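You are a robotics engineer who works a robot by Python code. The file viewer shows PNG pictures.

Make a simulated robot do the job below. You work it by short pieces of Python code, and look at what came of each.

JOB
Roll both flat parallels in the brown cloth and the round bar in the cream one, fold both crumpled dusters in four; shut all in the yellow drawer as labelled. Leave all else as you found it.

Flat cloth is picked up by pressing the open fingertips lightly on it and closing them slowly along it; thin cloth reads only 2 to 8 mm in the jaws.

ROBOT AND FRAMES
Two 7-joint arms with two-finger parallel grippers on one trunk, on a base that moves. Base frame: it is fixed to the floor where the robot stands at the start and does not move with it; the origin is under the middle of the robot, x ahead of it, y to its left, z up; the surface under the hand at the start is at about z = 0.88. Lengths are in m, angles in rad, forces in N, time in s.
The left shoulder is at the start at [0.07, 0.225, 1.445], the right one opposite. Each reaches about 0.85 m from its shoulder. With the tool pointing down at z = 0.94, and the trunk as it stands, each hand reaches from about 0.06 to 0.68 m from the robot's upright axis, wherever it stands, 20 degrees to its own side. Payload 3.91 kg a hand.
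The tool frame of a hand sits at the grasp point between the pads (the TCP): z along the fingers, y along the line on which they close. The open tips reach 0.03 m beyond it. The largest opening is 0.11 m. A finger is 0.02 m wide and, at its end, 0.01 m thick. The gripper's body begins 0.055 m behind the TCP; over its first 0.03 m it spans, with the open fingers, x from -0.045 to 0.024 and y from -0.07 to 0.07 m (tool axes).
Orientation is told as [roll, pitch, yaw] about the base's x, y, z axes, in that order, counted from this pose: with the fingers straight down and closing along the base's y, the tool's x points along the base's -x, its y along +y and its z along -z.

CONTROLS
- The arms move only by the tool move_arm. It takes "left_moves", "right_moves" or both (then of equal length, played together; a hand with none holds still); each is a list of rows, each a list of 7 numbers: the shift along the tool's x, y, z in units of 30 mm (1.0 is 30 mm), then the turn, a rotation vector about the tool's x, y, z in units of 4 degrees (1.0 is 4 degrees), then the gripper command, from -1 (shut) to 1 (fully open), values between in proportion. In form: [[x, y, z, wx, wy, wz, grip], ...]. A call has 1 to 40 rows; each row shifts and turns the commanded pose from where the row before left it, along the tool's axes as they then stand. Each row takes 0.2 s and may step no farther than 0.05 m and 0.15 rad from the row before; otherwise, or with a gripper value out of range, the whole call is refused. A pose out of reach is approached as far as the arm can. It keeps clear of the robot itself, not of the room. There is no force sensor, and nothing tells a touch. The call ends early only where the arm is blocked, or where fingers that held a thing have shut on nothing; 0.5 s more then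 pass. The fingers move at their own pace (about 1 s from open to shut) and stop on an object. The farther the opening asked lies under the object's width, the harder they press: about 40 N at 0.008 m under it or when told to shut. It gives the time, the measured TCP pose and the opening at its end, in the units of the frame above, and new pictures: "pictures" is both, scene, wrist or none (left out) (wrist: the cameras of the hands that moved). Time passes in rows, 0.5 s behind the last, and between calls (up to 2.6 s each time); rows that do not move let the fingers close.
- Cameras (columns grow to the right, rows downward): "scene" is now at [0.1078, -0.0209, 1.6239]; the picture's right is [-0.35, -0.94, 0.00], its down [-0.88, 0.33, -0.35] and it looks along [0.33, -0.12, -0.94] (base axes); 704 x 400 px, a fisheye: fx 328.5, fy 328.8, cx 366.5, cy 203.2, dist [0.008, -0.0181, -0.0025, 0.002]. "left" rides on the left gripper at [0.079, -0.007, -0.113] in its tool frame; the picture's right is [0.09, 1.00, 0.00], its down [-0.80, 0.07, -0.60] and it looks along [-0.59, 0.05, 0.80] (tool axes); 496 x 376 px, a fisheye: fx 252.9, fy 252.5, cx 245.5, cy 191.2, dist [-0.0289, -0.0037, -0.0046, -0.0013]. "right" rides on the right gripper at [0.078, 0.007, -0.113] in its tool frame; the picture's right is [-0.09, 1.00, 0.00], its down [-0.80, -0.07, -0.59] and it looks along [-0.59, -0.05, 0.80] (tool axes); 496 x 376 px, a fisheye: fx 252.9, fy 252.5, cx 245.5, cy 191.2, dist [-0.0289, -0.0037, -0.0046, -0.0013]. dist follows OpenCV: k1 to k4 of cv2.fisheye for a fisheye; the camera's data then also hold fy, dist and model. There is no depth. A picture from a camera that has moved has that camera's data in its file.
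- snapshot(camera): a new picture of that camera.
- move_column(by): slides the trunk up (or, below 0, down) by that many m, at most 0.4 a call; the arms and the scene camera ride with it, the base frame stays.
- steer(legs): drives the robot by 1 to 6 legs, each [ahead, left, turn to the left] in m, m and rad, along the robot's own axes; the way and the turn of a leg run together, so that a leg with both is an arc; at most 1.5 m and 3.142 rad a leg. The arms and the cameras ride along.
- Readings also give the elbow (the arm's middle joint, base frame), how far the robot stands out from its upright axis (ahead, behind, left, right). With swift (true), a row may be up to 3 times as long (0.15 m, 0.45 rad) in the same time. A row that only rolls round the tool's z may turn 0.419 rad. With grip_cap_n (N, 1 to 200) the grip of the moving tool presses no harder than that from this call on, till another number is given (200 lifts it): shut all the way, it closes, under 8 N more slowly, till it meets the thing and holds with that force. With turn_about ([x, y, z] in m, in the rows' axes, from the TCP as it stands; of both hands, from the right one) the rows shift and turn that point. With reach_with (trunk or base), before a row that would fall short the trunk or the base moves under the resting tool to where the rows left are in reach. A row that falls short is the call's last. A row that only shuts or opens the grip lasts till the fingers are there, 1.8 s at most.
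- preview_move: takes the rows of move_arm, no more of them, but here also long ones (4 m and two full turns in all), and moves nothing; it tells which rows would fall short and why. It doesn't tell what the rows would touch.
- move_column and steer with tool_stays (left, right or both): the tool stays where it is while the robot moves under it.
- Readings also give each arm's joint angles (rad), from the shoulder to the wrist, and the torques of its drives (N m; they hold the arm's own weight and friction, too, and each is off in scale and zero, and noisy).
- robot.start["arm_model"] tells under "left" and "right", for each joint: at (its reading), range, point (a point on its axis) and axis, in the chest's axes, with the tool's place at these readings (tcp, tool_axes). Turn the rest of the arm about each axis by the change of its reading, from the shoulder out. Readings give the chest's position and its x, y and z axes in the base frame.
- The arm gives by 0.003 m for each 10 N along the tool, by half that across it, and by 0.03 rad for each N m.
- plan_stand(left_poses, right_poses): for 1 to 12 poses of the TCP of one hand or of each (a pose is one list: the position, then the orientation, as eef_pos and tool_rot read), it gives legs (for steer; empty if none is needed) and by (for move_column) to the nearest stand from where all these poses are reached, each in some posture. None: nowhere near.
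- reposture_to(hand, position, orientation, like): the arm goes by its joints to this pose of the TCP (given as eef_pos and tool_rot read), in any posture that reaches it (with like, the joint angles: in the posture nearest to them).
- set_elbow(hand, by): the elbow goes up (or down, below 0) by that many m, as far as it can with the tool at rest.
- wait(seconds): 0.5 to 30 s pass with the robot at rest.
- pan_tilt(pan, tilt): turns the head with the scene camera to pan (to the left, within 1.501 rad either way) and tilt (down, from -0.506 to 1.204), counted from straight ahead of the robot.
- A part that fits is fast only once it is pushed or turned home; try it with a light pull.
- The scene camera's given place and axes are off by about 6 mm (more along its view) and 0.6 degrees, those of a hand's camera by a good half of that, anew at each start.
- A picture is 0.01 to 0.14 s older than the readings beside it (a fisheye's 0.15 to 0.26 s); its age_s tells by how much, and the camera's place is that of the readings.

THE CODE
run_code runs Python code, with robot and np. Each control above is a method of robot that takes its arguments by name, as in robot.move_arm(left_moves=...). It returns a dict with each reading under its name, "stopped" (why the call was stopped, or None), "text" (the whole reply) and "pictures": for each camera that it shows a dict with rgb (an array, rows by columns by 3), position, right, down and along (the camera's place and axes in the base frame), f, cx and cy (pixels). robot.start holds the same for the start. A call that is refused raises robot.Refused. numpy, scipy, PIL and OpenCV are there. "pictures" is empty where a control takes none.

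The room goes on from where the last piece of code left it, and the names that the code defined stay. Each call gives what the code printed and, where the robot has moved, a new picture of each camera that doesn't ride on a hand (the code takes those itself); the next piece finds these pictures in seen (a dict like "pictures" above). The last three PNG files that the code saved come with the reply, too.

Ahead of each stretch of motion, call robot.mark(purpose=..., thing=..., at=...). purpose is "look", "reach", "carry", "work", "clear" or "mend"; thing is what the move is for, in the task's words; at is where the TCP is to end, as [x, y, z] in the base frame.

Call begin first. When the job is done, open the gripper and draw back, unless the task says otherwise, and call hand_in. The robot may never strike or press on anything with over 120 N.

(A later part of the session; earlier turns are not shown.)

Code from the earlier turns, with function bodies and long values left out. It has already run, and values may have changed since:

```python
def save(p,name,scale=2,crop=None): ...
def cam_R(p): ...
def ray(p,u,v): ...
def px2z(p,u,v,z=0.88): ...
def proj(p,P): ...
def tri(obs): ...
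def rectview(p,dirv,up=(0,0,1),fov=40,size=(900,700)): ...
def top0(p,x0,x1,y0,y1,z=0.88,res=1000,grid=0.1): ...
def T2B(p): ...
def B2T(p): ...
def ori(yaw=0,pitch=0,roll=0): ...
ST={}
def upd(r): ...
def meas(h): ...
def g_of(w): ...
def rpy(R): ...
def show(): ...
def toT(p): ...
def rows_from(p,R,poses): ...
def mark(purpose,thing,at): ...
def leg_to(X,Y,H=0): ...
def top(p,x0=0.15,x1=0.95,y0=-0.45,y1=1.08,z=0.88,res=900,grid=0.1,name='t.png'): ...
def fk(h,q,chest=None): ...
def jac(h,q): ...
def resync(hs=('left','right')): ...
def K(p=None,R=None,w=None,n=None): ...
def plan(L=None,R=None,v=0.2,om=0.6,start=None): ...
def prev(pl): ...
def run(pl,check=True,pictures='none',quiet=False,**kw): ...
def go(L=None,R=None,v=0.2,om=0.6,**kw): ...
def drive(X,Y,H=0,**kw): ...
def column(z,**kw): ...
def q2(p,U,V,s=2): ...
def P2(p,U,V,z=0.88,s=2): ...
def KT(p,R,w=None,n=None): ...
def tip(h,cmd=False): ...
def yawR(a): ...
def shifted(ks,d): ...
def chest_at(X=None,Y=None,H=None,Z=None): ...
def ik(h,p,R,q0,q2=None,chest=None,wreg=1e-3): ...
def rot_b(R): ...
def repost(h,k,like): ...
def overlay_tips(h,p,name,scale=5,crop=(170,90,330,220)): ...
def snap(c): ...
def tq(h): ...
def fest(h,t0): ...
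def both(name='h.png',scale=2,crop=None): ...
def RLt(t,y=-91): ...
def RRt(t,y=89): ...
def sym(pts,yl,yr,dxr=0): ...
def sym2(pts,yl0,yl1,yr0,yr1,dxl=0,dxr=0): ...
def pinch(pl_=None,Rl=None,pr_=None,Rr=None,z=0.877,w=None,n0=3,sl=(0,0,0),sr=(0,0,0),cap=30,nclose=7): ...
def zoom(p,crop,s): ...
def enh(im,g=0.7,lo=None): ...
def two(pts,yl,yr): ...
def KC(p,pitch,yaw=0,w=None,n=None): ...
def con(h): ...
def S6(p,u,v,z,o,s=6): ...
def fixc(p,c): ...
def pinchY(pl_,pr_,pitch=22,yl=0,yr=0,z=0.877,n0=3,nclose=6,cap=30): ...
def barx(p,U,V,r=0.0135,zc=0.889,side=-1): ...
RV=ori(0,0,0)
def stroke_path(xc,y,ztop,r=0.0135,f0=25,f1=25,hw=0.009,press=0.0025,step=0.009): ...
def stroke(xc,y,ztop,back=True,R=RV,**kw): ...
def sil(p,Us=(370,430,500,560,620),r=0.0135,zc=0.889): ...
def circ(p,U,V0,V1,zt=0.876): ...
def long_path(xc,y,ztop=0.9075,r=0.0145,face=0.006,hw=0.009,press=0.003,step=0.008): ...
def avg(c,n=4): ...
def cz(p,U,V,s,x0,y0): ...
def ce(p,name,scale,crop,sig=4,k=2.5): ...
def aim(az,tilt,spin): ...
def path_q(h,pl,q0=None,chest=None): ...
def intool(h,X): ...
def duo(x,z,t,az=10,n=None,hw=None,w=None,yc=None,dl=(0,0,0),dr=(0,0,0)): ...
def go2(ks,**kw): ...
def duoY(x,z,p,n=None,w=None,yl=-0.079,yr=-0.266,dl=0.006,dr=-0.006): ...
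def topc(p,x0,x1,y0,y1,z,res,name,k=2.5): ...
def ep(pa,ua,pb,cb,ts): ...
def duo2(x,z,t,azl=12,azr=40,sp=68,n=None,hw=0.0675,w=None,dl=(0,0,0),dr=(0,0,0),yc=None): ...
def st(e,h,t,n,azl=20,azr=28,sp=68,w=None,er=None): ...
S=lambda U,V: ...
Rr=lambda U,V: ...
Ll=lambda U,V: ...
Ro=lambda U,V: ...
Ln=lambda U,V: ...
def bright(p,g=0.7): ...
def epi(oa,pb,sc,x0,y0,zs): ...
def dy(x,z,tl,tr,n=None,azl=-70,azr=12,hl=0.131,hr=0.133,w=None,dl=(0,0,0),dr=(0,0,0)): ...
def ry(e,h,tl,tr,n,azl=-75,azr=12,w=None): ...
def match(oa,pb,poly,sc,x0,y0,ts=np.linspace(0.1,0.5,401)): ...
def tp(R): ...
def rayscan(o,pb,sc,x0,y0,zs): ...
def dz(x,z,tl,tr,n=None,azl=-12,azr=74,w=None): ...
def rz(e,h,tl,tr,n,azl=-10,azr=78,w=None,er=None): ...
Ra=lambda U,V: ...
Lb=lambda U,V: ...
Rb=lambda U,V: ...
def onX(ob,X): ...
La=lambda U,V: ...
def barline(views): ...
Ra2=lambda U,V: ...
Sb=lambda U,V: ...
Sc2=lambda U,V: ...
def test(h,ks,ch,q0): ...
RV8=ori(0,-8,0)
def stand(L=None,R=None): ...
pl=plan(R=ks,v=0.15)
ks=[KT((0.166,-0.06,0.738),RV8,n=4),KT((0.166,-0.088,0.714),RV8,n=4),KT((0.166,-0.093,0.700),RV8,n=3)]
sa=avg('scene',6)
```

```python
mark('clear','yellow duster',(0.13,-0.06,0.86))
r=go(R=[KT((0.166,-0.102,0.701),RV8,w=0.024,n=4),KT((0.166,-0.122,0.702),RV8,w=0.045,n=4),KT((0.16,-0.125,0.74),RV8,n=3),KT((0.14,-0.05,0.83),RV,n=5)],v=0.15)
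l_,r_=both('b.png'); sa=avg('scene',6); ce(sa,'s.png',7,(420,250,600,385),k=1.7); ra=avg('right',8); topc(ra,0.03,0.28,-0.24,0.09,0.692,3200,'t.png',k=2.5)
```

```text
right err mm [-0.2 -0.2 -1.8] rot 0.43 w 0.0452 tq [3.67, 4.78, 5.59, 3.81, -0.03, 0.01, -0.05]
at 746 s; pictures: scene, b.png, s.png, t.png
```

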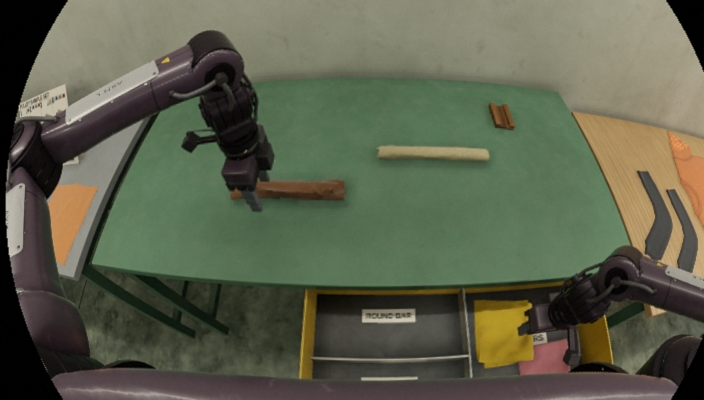

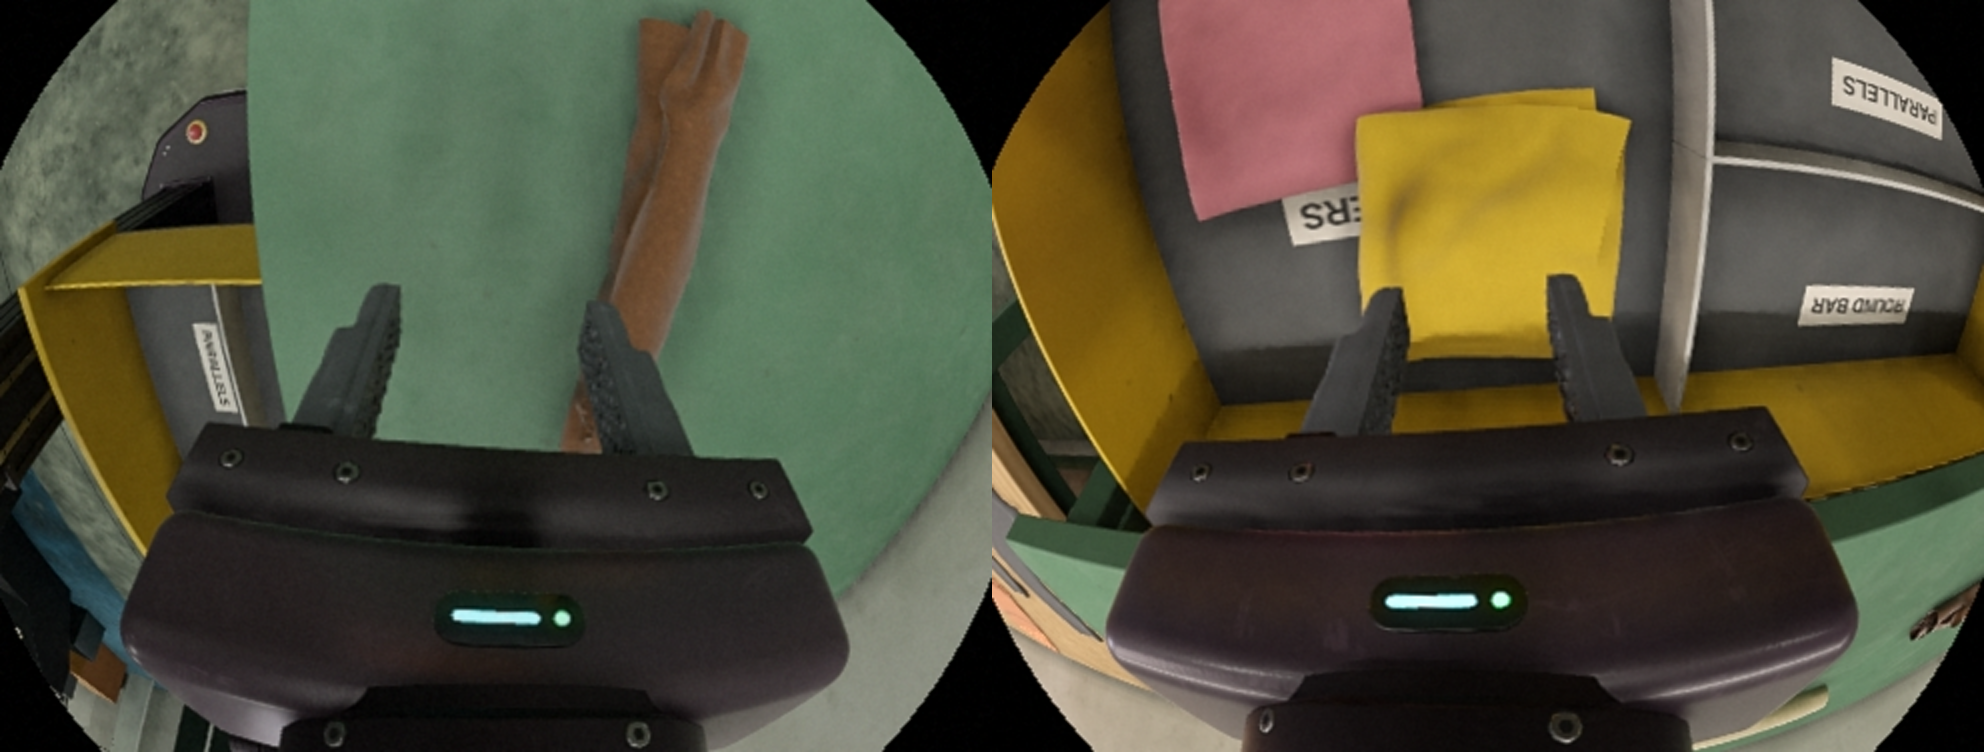

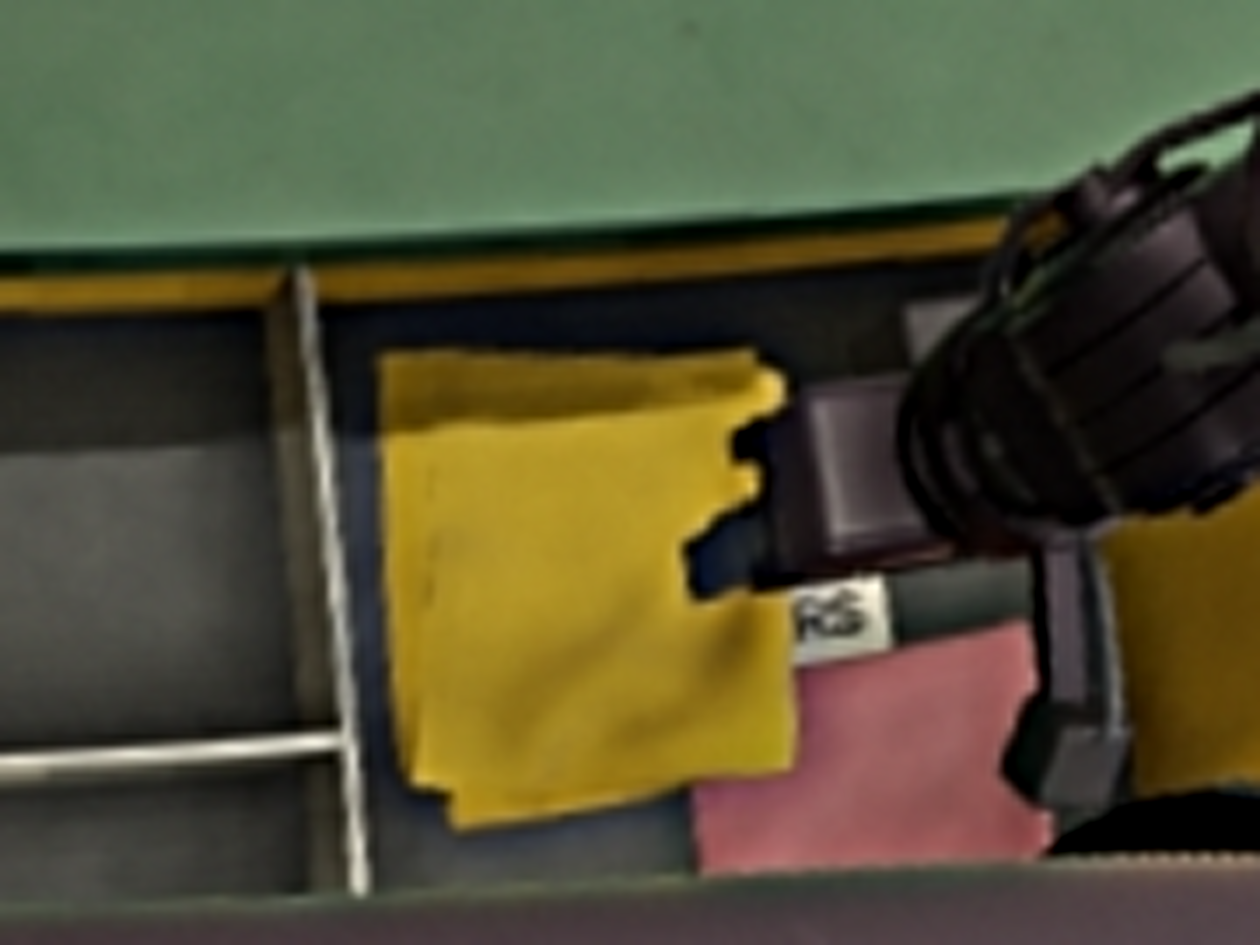

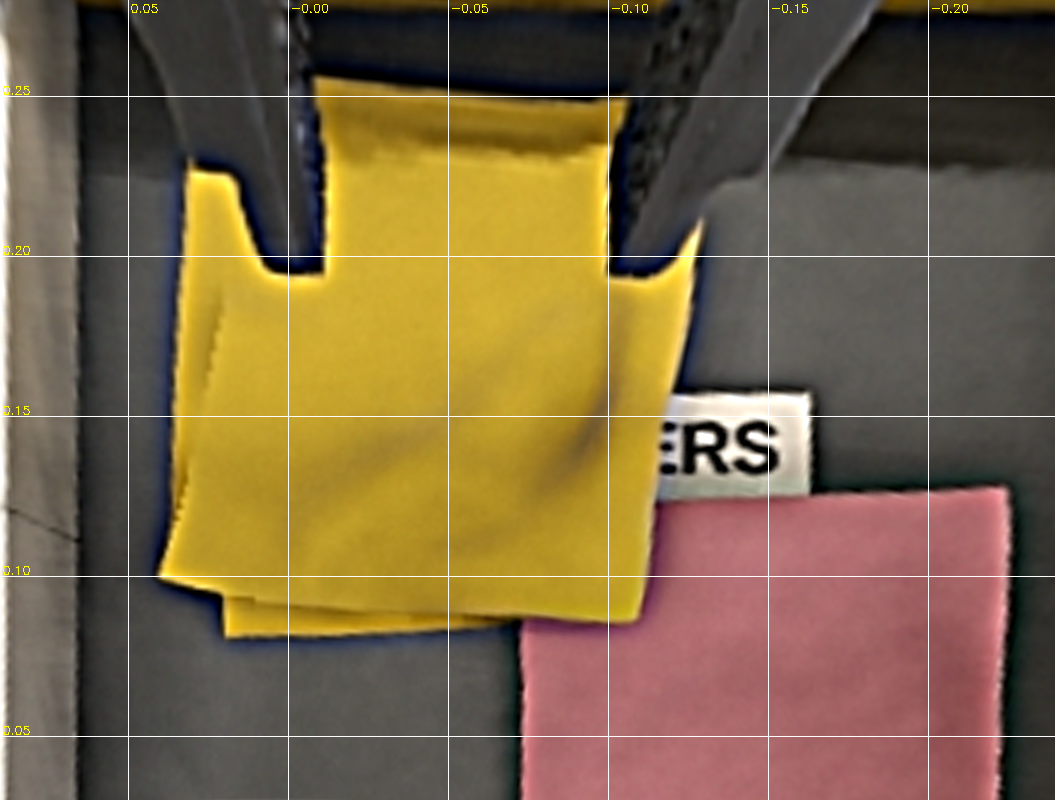

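```python
Rc=RRt(13,90)
mark('reach','cream roll (round bar) and brown roll (parallels)',(0.555,0.14,0.985))
Rk=[KT((0.135,-0.04,0.93),ori(15,0,0),w=0.05),KT((0.25,0.03,0.985),RRt(3,55),w=0.055),KT((0.48,0.13,0.975),RRt(11,88)),KT((0.562,0.1425,0.945),Rc)]
Lk=[K(),K(),KT((0.44,0.494,0.975),RLt(0),w=0.065),KT((0.462,0.492,0.945),RLt(0))]
pl=plan(L=Lk,R=Rk,v=0.2,om=0.7); print(prev(pl))
r=run(pl)
l_,r_=both('b.png')
```

```text
right hand would fall short: row 15, 16, 17, 18, 19 (row 15: joint 1, 2 at its end (1 is at the shoulder); short by 0.014 m and 0.017 rad; another posture of the arm reaches the last pose; with reach_with the robot looks for a place from which the rows are in reach)
NOT RUN: right hand would fall short: row 15, 16, 17, 18, 19 (row 15: joint 1, 2 at its end (1 is at the shoulder); short by 0.014 m and 0.017 rad; another posture of the arm reaches the last pose; with reach_with the robot looks for a place from which the rows are in reach)
at 746 s; pictures: scene, b.png
```

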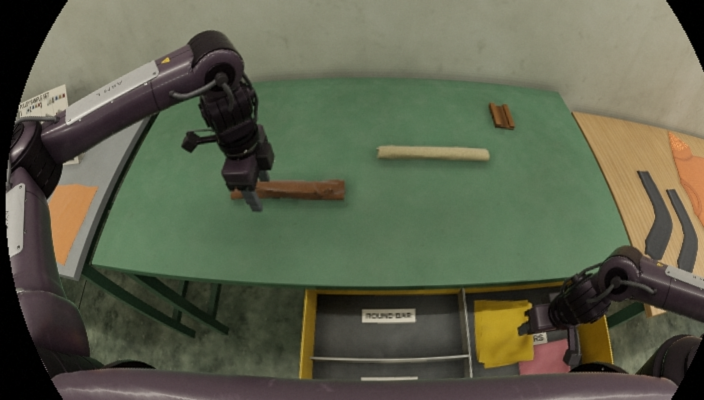

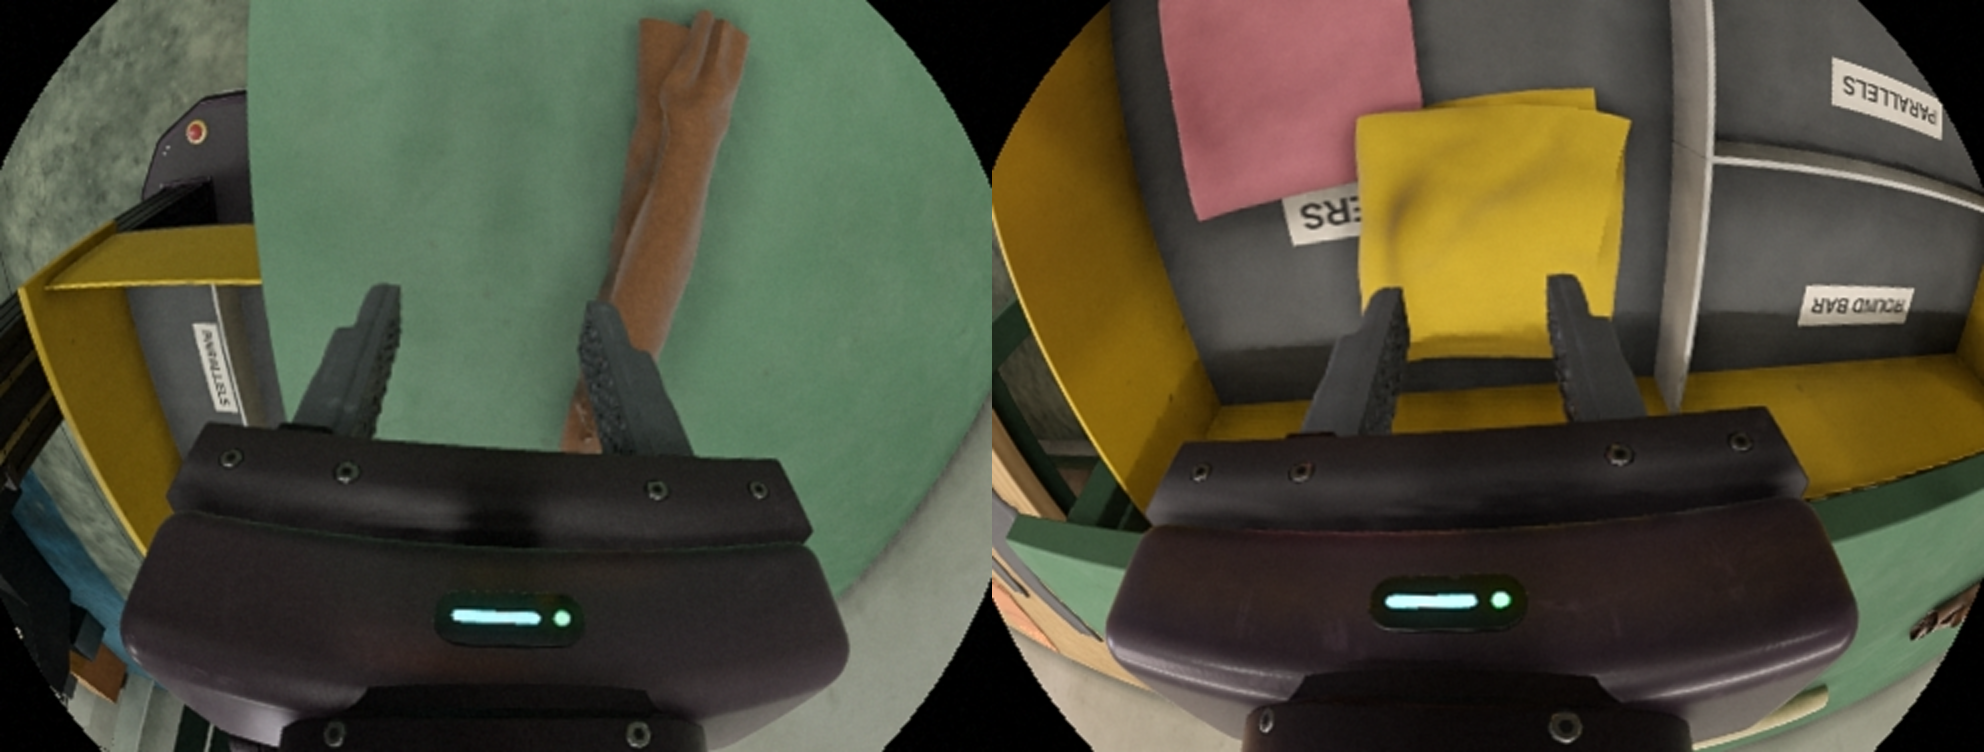

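```python
show()
for nm,Rk in dict(
 a=[KT((0.15,0.02,0.93),ori(40,0,0),w=0.05),KT((0.25,0.12,0.98),RRt(0,85),w=0.055),KT((0.48,0.14,0.975),RRt(11,88)),KT((0.562,0.1425,0.945),Rc)],
 b=[KT((0.16,0.06,0.92),ori(60,0,0),w=0.05),KT((0.25,0.16,0.95),RRt(0,90),w=0.055),KT((0.48,0.145,0.96),RRt(11,88)),KT((0.562,0.1425,0.945),Rc)],
 c=[KT((0.16,0.0,0.92),ori(70,0,0),w=0.05),KT((0.27,0.05,0.95),RRt(0,90),w=0.055),KT((0.48,0.12,0.96),RRt(11,88)),KT((0.562,0.1425,0.945),Rc)]).items():
    pl=plan(R=Rk+[KT((0.574,0.1425,0.887),Rc)],v=0.2,om=0.7); print(nm,len(pl['right']),prev(pl),path_q('right',pl))
```

```text
left [0.3748 0.5015 1.0204] rpy [ -0.2   0.3 -90.6] w 0.0598 q [1.689, 0.749, -1.752, 1.723, -1.464, 0.068, 0.951] elb [0.19 0.72 1.32]
right [ 0.1398 -0.0502  0.8582] rpy [ 0.2 -0.3 -0.2] w 0.0452 q [1.159, 1.604, -1.904, 2.21, -0.916, -0.405, 2.044] elb [-0.03 -0.22  1.28]
t 746.1 robot [-0.112  0.299] 0.007 chest z 1.293 stopped None
a 24 every row is in reach (array([ 1.48,  0.21, -1.93,  0.73, -1.05,  0.09,  0.61]), np.float64(0.0))
b 24 every row is in reach (array([ 1.45,  0.22, -1.84,  0.71, -1.09,  0.03,  0.55]), np.float64(0.0))
c 25 every row is in reach (array([ 1.42,  0.22, -1.76,  0.69, -1.12, -0.03,  0.5 ]), np.float64(0.0))
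at 746 s; pictures: scene
```

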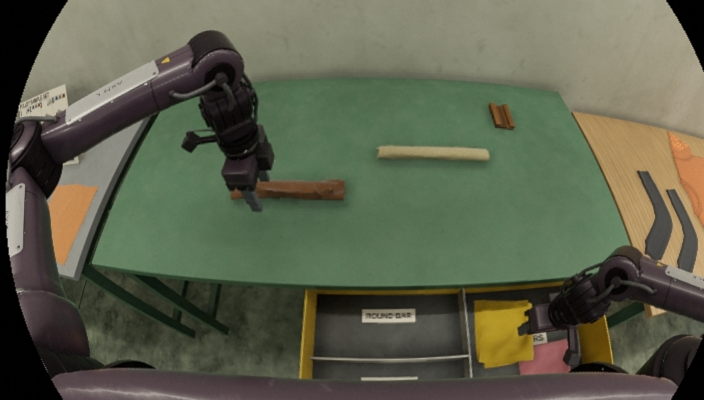

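```python
Rk=[KT((0.15,0.02,0.93),ori(40,0,0),w=0.05),KT((0.25,0.12,0.98),RRt(0,85),w=0.055),KT((0.48,0.14,0.975),RRt(11,88)),KT((0.562,0.1425,0.945),Rc)]
r=go(L=Lk,R=Rk,v=0.2,om=0.7)
l_,r_=both('b.png'); show()
```

```text
left err mm [0.3 1.1 0.9] rot 0.41 w 0.0658 tq [18.69, -1.29, 6.0, -2.15, 0.07, 0.11, 0.01]
right err mm [-0.3 -0.6 -2. ] rot 0.29 w 0.0551 tq [16.7, 0.63, 6.97, -4.4, 0.3, -0.1, -0.09]
left [0.4623 0.4931 0.9759] rpy [  0.3   0.3 -91. ] w 0.0658 q [1.754, 0.466, -2.072, 1.309, -1.204, 0.253, 0.824] elb [0.23 0.65 1.33]
right [0.555  0.1419 0.9722] rpy [-13.   -0.3  90.1] w 0.0551 q [1.698, 0.309, -2.096, 1.038, -1.028, 0.185, 0.815] elb [0.25 0.   1.32]
t 751.7 robot [-0.112  0.299] 0.007 chest z 1.2929 stopped None
at 752 s; pictures: scene, b.png
```

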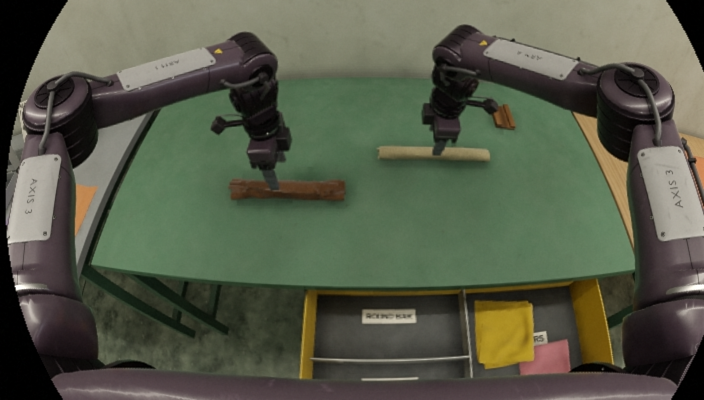

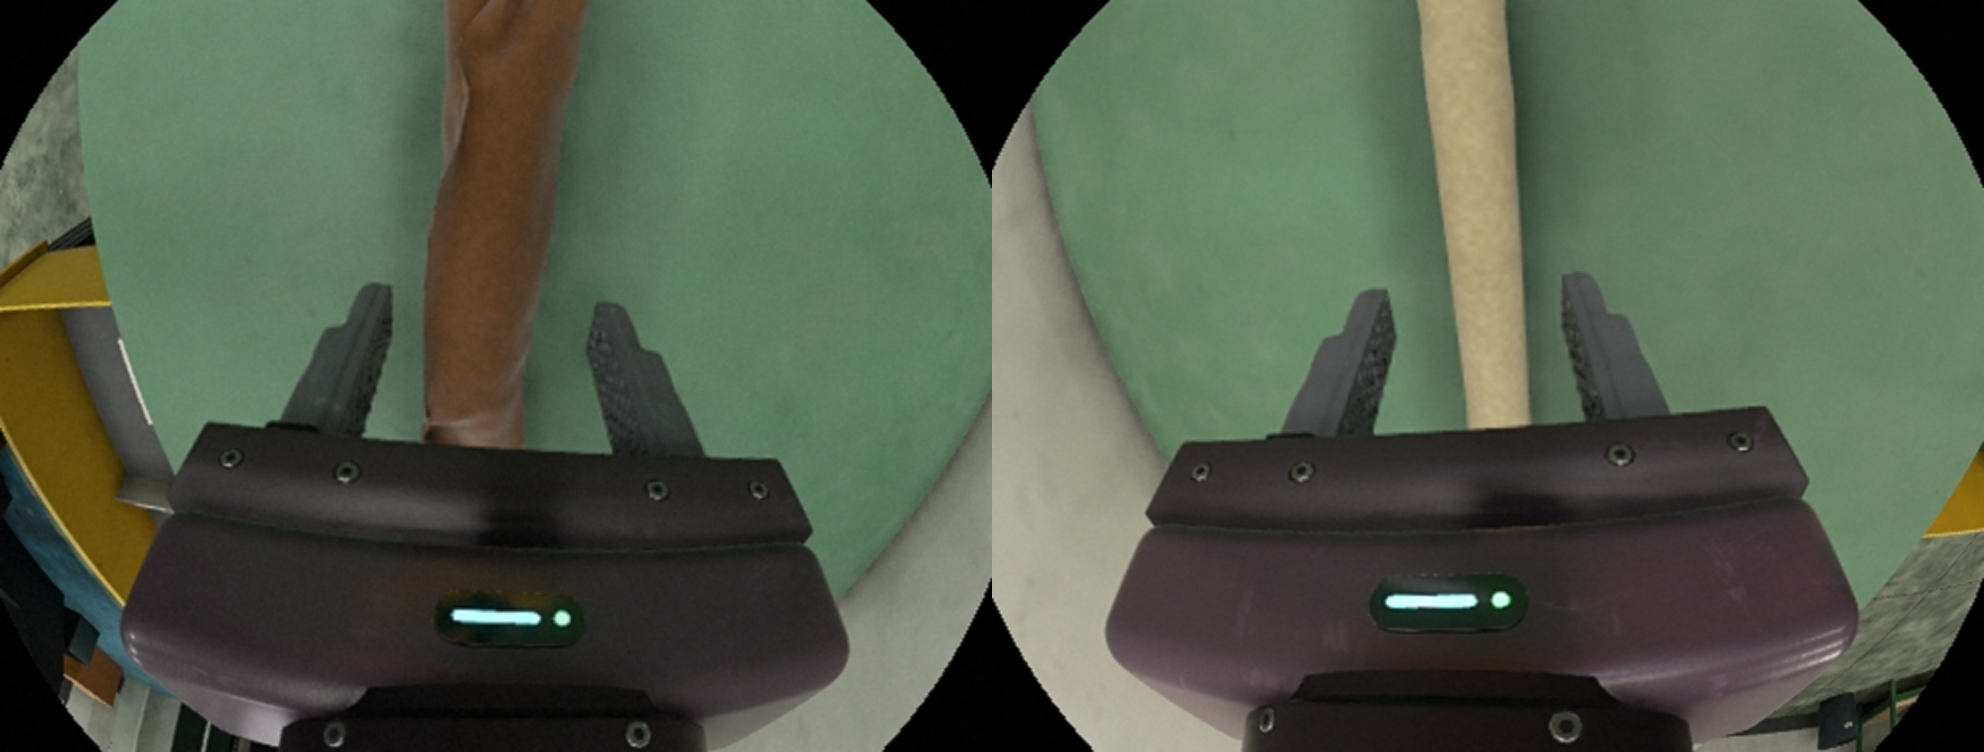

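```python
ra=avg('right',6); la=avg('left',6); sa=avg('scene',8)
topc(ra,0.52,0.62,0.0,0.30,0.893,3600,'r.png',k=1.5)
topc(la,0.41,0.52,0.34,0.64,0.893,3600,'l.png',k=2.0)
topc(sa,0.40,0.63,-0.04,0.67,0.893,2200,'s.png',k=2.0)
```

```text
at 752 s; pictures: r.png, l.png, s.png
```

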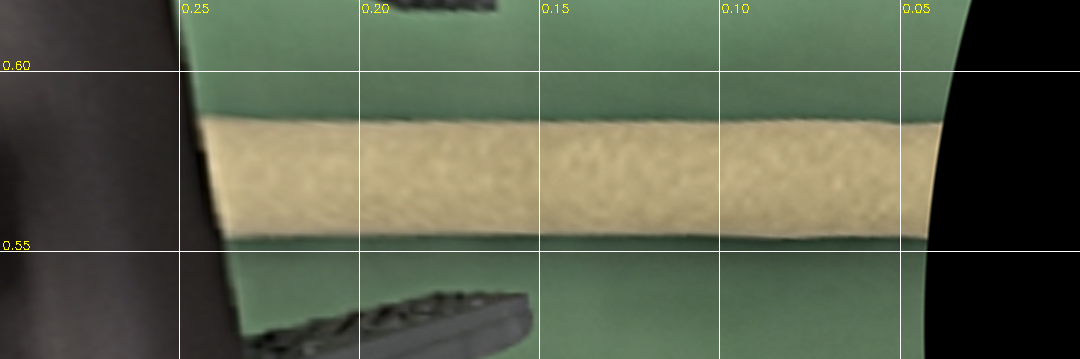

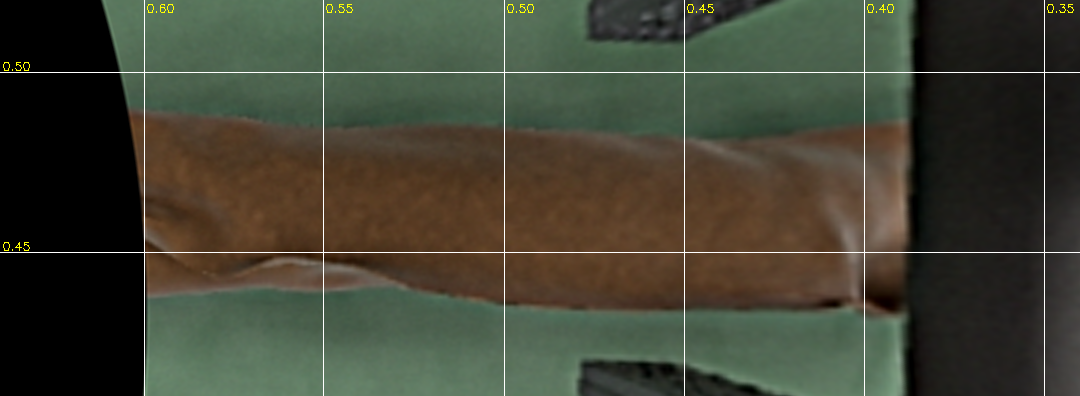

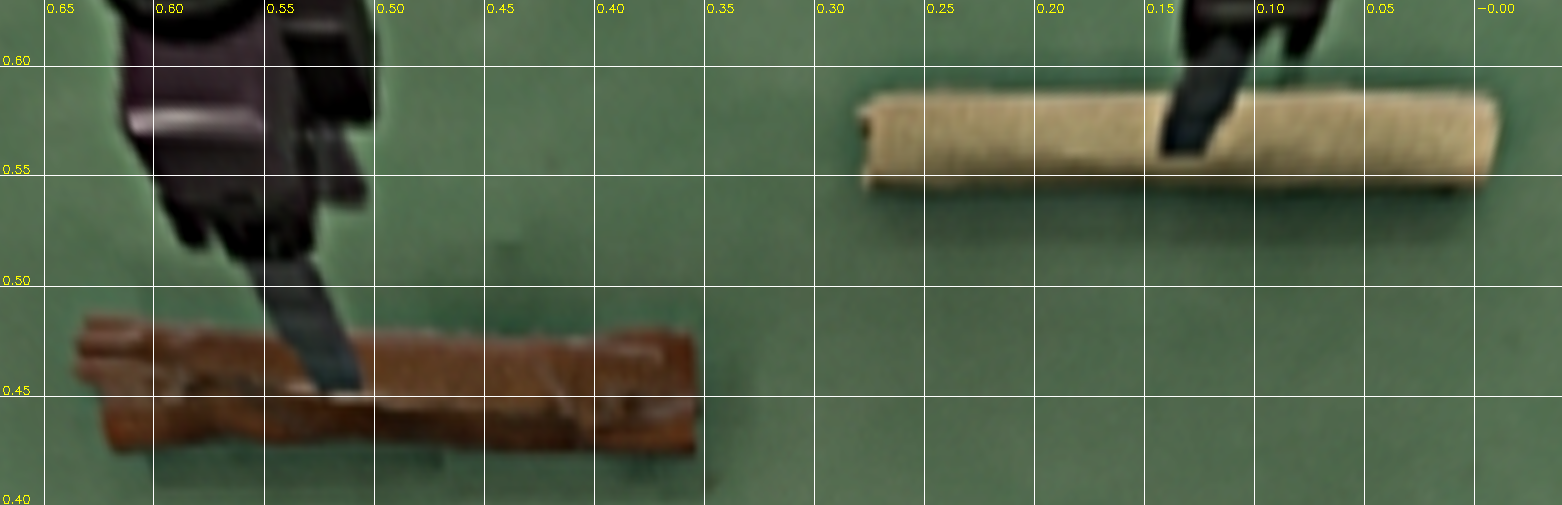

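```python
ce(la,'l.png',5,(190,0,320,230),k=2.5)
ce(avg('scene',12),'s.png',11,(222,165,355,212),k=2.2)
ce(avg('scene',12),'s2.png',11,(370,138,498,170),k=2.2)
```

```text
at 752 s; pictures: l.png, s.png, s2.png
```

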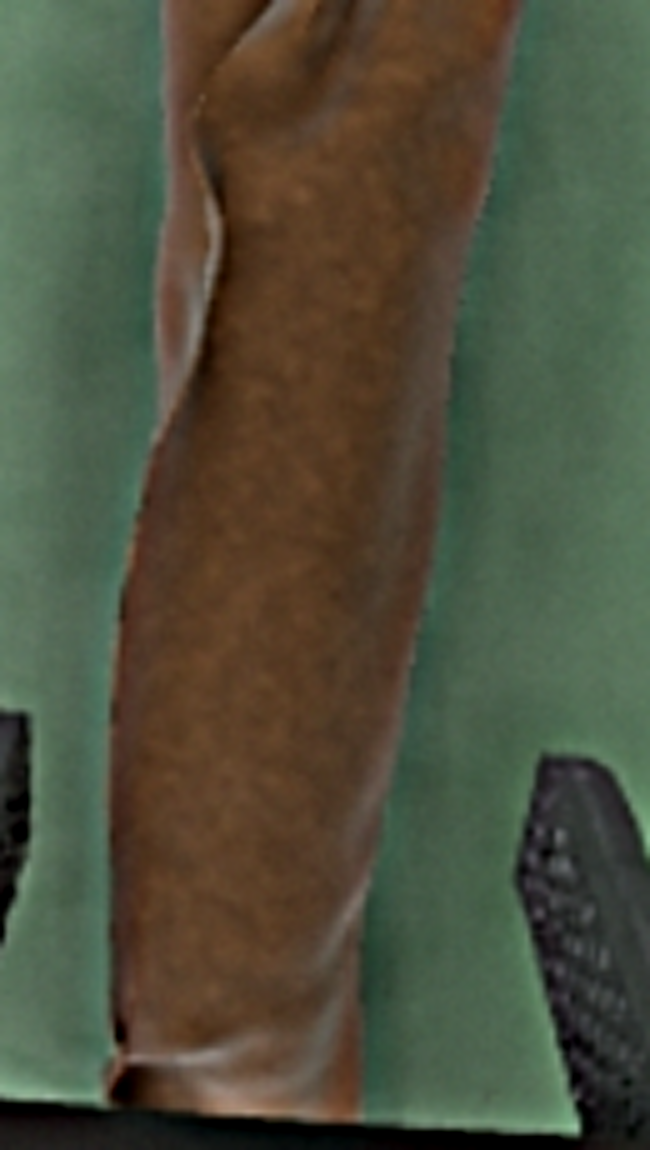

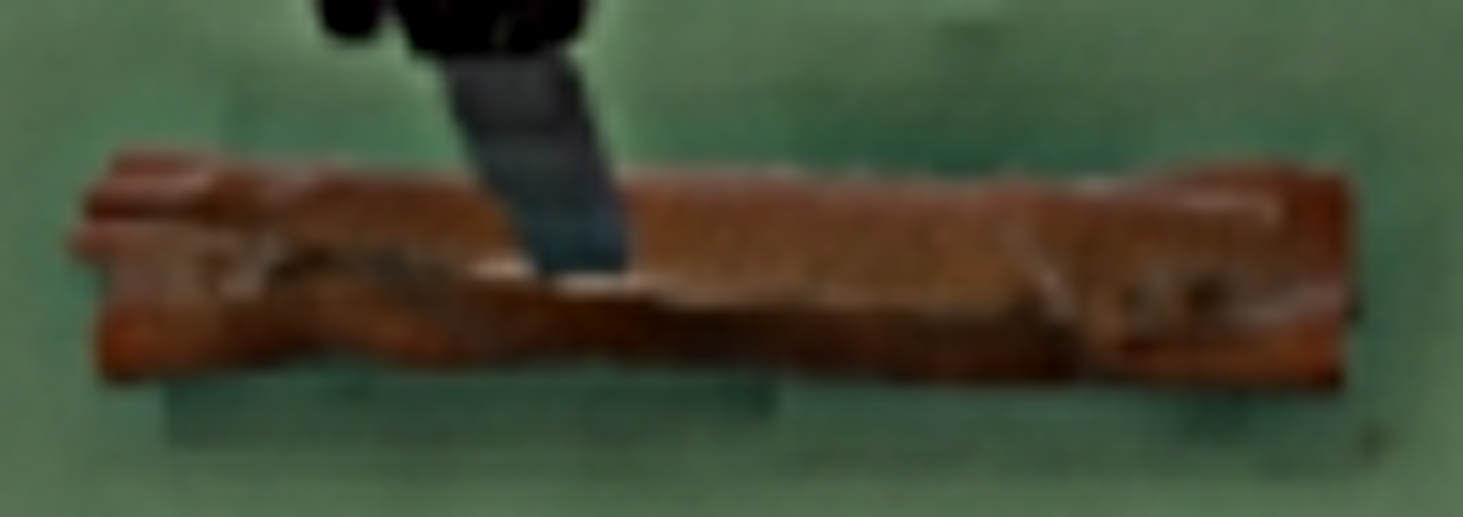

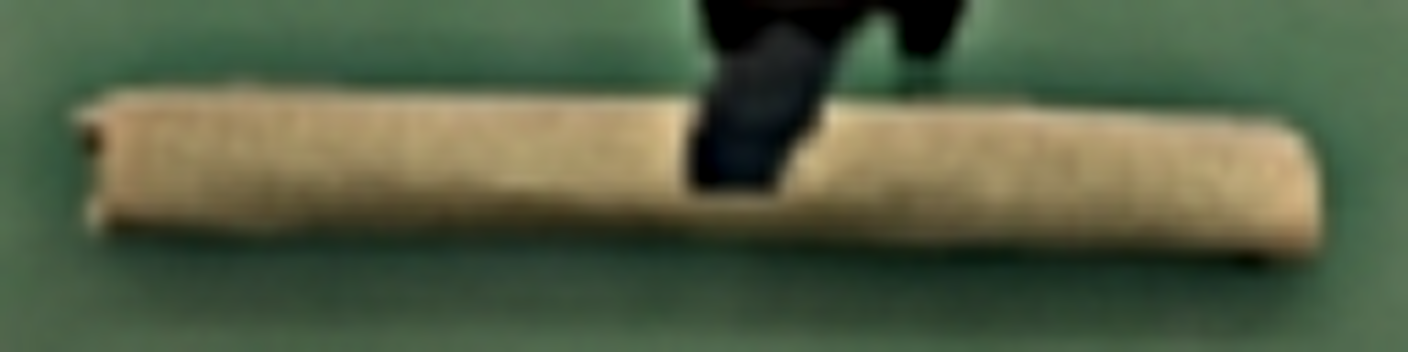

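```python
Rc=RRt(9,90); RB=RLt(0,-91.5)
print(RB[:,1])
pl=plan(L=[KT((0.462,0.492,0.8825),RB,w=0.066,n=6)],R=[KT((0.5715,0.1425,0.8862),Rc,w=0.048,n=6)]); print(prev(pl))
mark('reach','cream roll (round bar) and brown roll (parallels)',(0.567,0.1425,0.916))
r=run(pl)
l_,r_=both('b.png')
```

```text
[ 0.99965732 -0.02617695  0.        ]
every row is in reach
left err mm [0.2 1.1 0.4] rot 0.38 w 0.0658 tq [19.71, -0.35, 5.73, -1.98, -0.02, 0.01, 0.03]
right err mm [ 0.8  0.5 -0.7] rot 0.07 w 0.0494 tq [15.87, 0.03, 4.04, -5.54, 0.39, -0.1, -0.06]
at 753 s; pictures: scene, b.png
```

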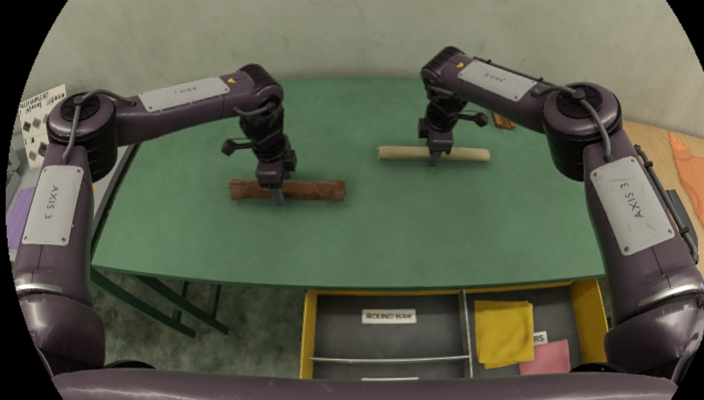

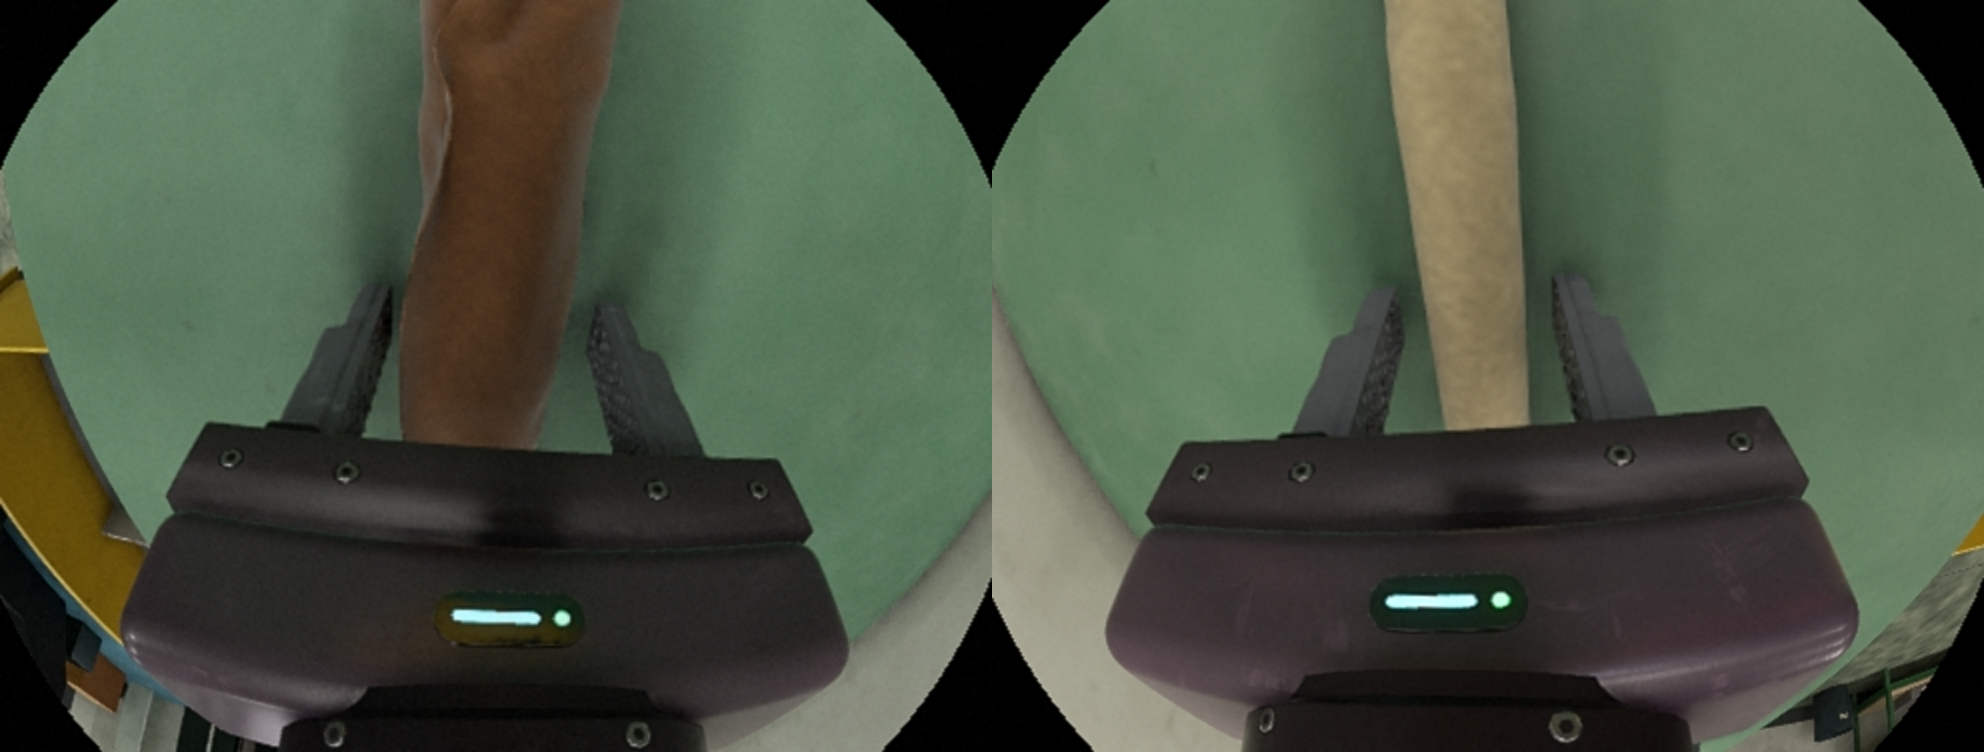

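```python
r=go(L=[KT((0.463,0.4915,0.8815),RB,w=0.024,n=8),K(w=0.0,n=3)],R=[KT((0.571,0.1425,0.8852),Rc,w=0.02,n=8),K(w=0.0,n=3)],grip_cap_n=78)
l0,r0=both('b0.png')
print(ST['left_width'],ST['right_width'])
```

```text
left err mm [0.5 1.  0.8] rot 0.37 w 0.0273 tq [18.71, -0.33, 5.21, -1.22, -0.59, 0.29, 0.02]
right err mm [ 0.9  0.3 -1.3] rot 0.26 w 0.0278 tq [15.9, 0.76, 4.15, -4.54, 0.28, -0.1, -0.12]
0.0273 0.0278
at 758 s; pictures: scene, b0.png
```

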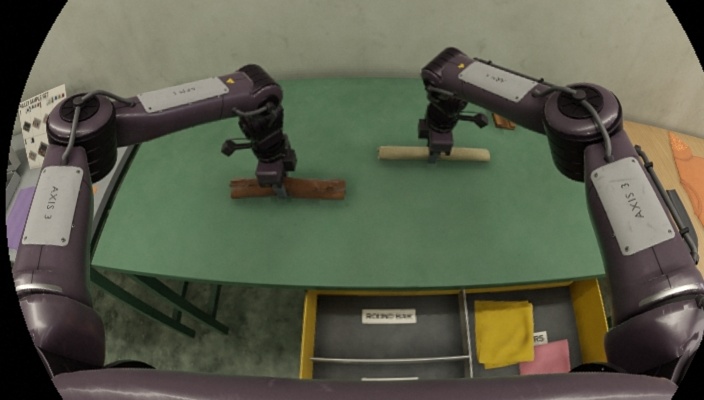

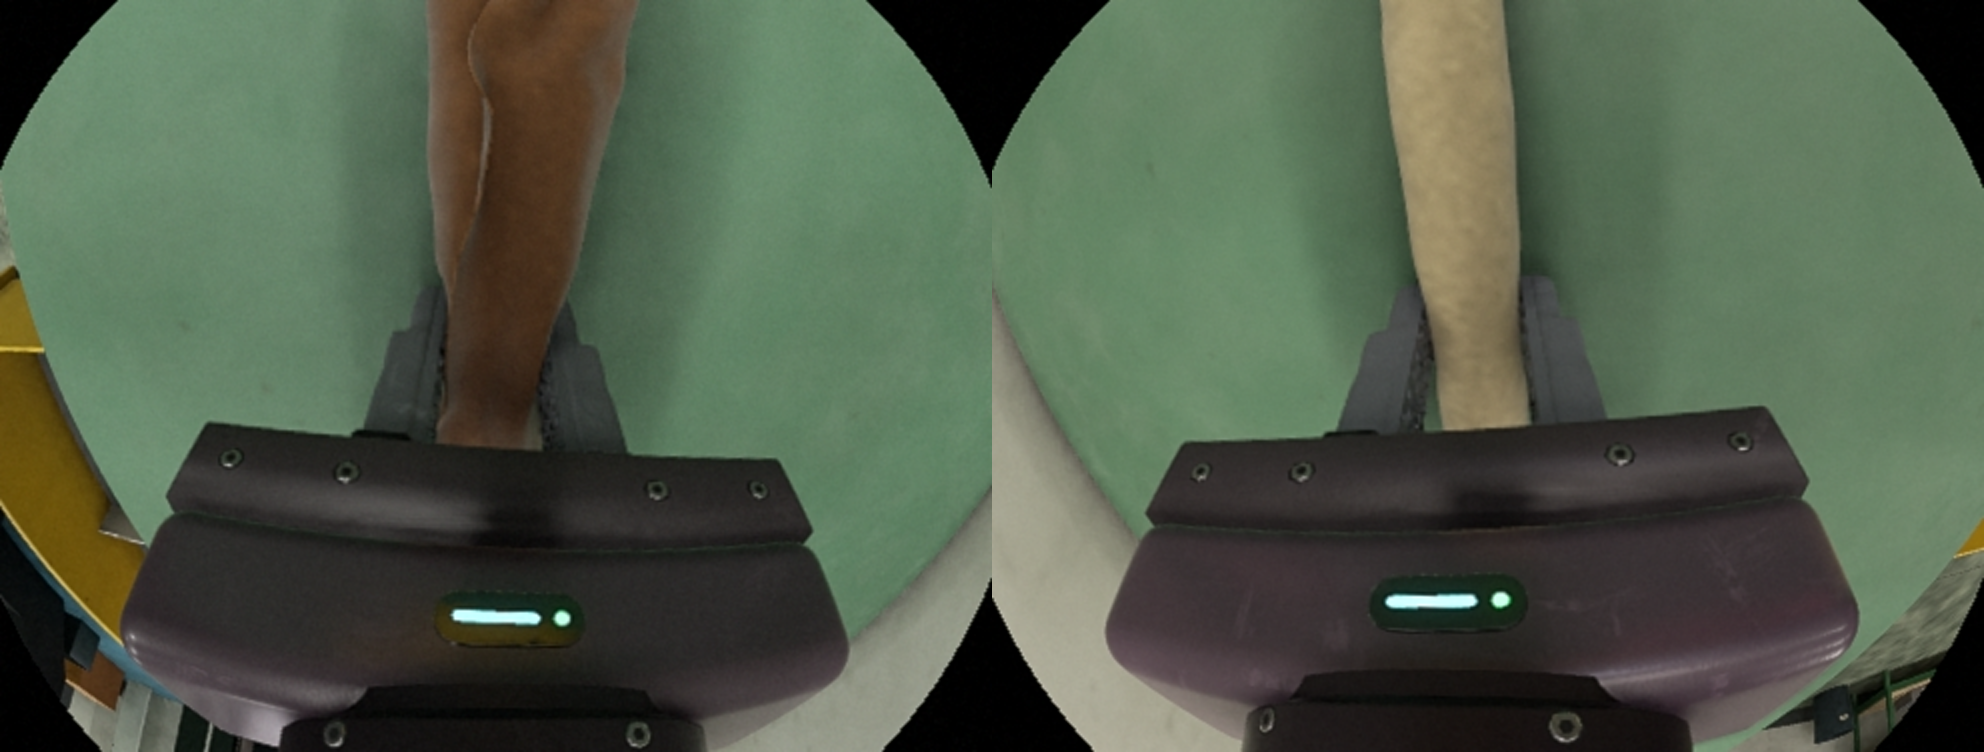

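```python
mark('carry','cream roll (round bar) and brown roll (parallels)',(0.565,0.1425,0.937))
r=go(L=[KT((0.463,0.4915,0.903),RB,n=5)],R=[KT((0.569,0.1425,0.907),Rc,n=5)])
l_,r_=both('b.png'); sa=avg('scene',8); ce(sa,'s.png',6,(215,120,505,215),k=1.8)
```

```text
left err mm [-0.4  0.6  1. ] rot 0.21 w 0.0273 tq [22.84, -0.94, 7.65, -2.83, -0.01, 0.13, 0.01]
right err mm [-0.9 -0.4 -0.6] rot 0.23 w 0.0278 tq [19.38, 0.51, 6.36, -5.75, 0.51, -0.23, -0.16]
at 762 s; pictures: scene, b.png, s.png
```

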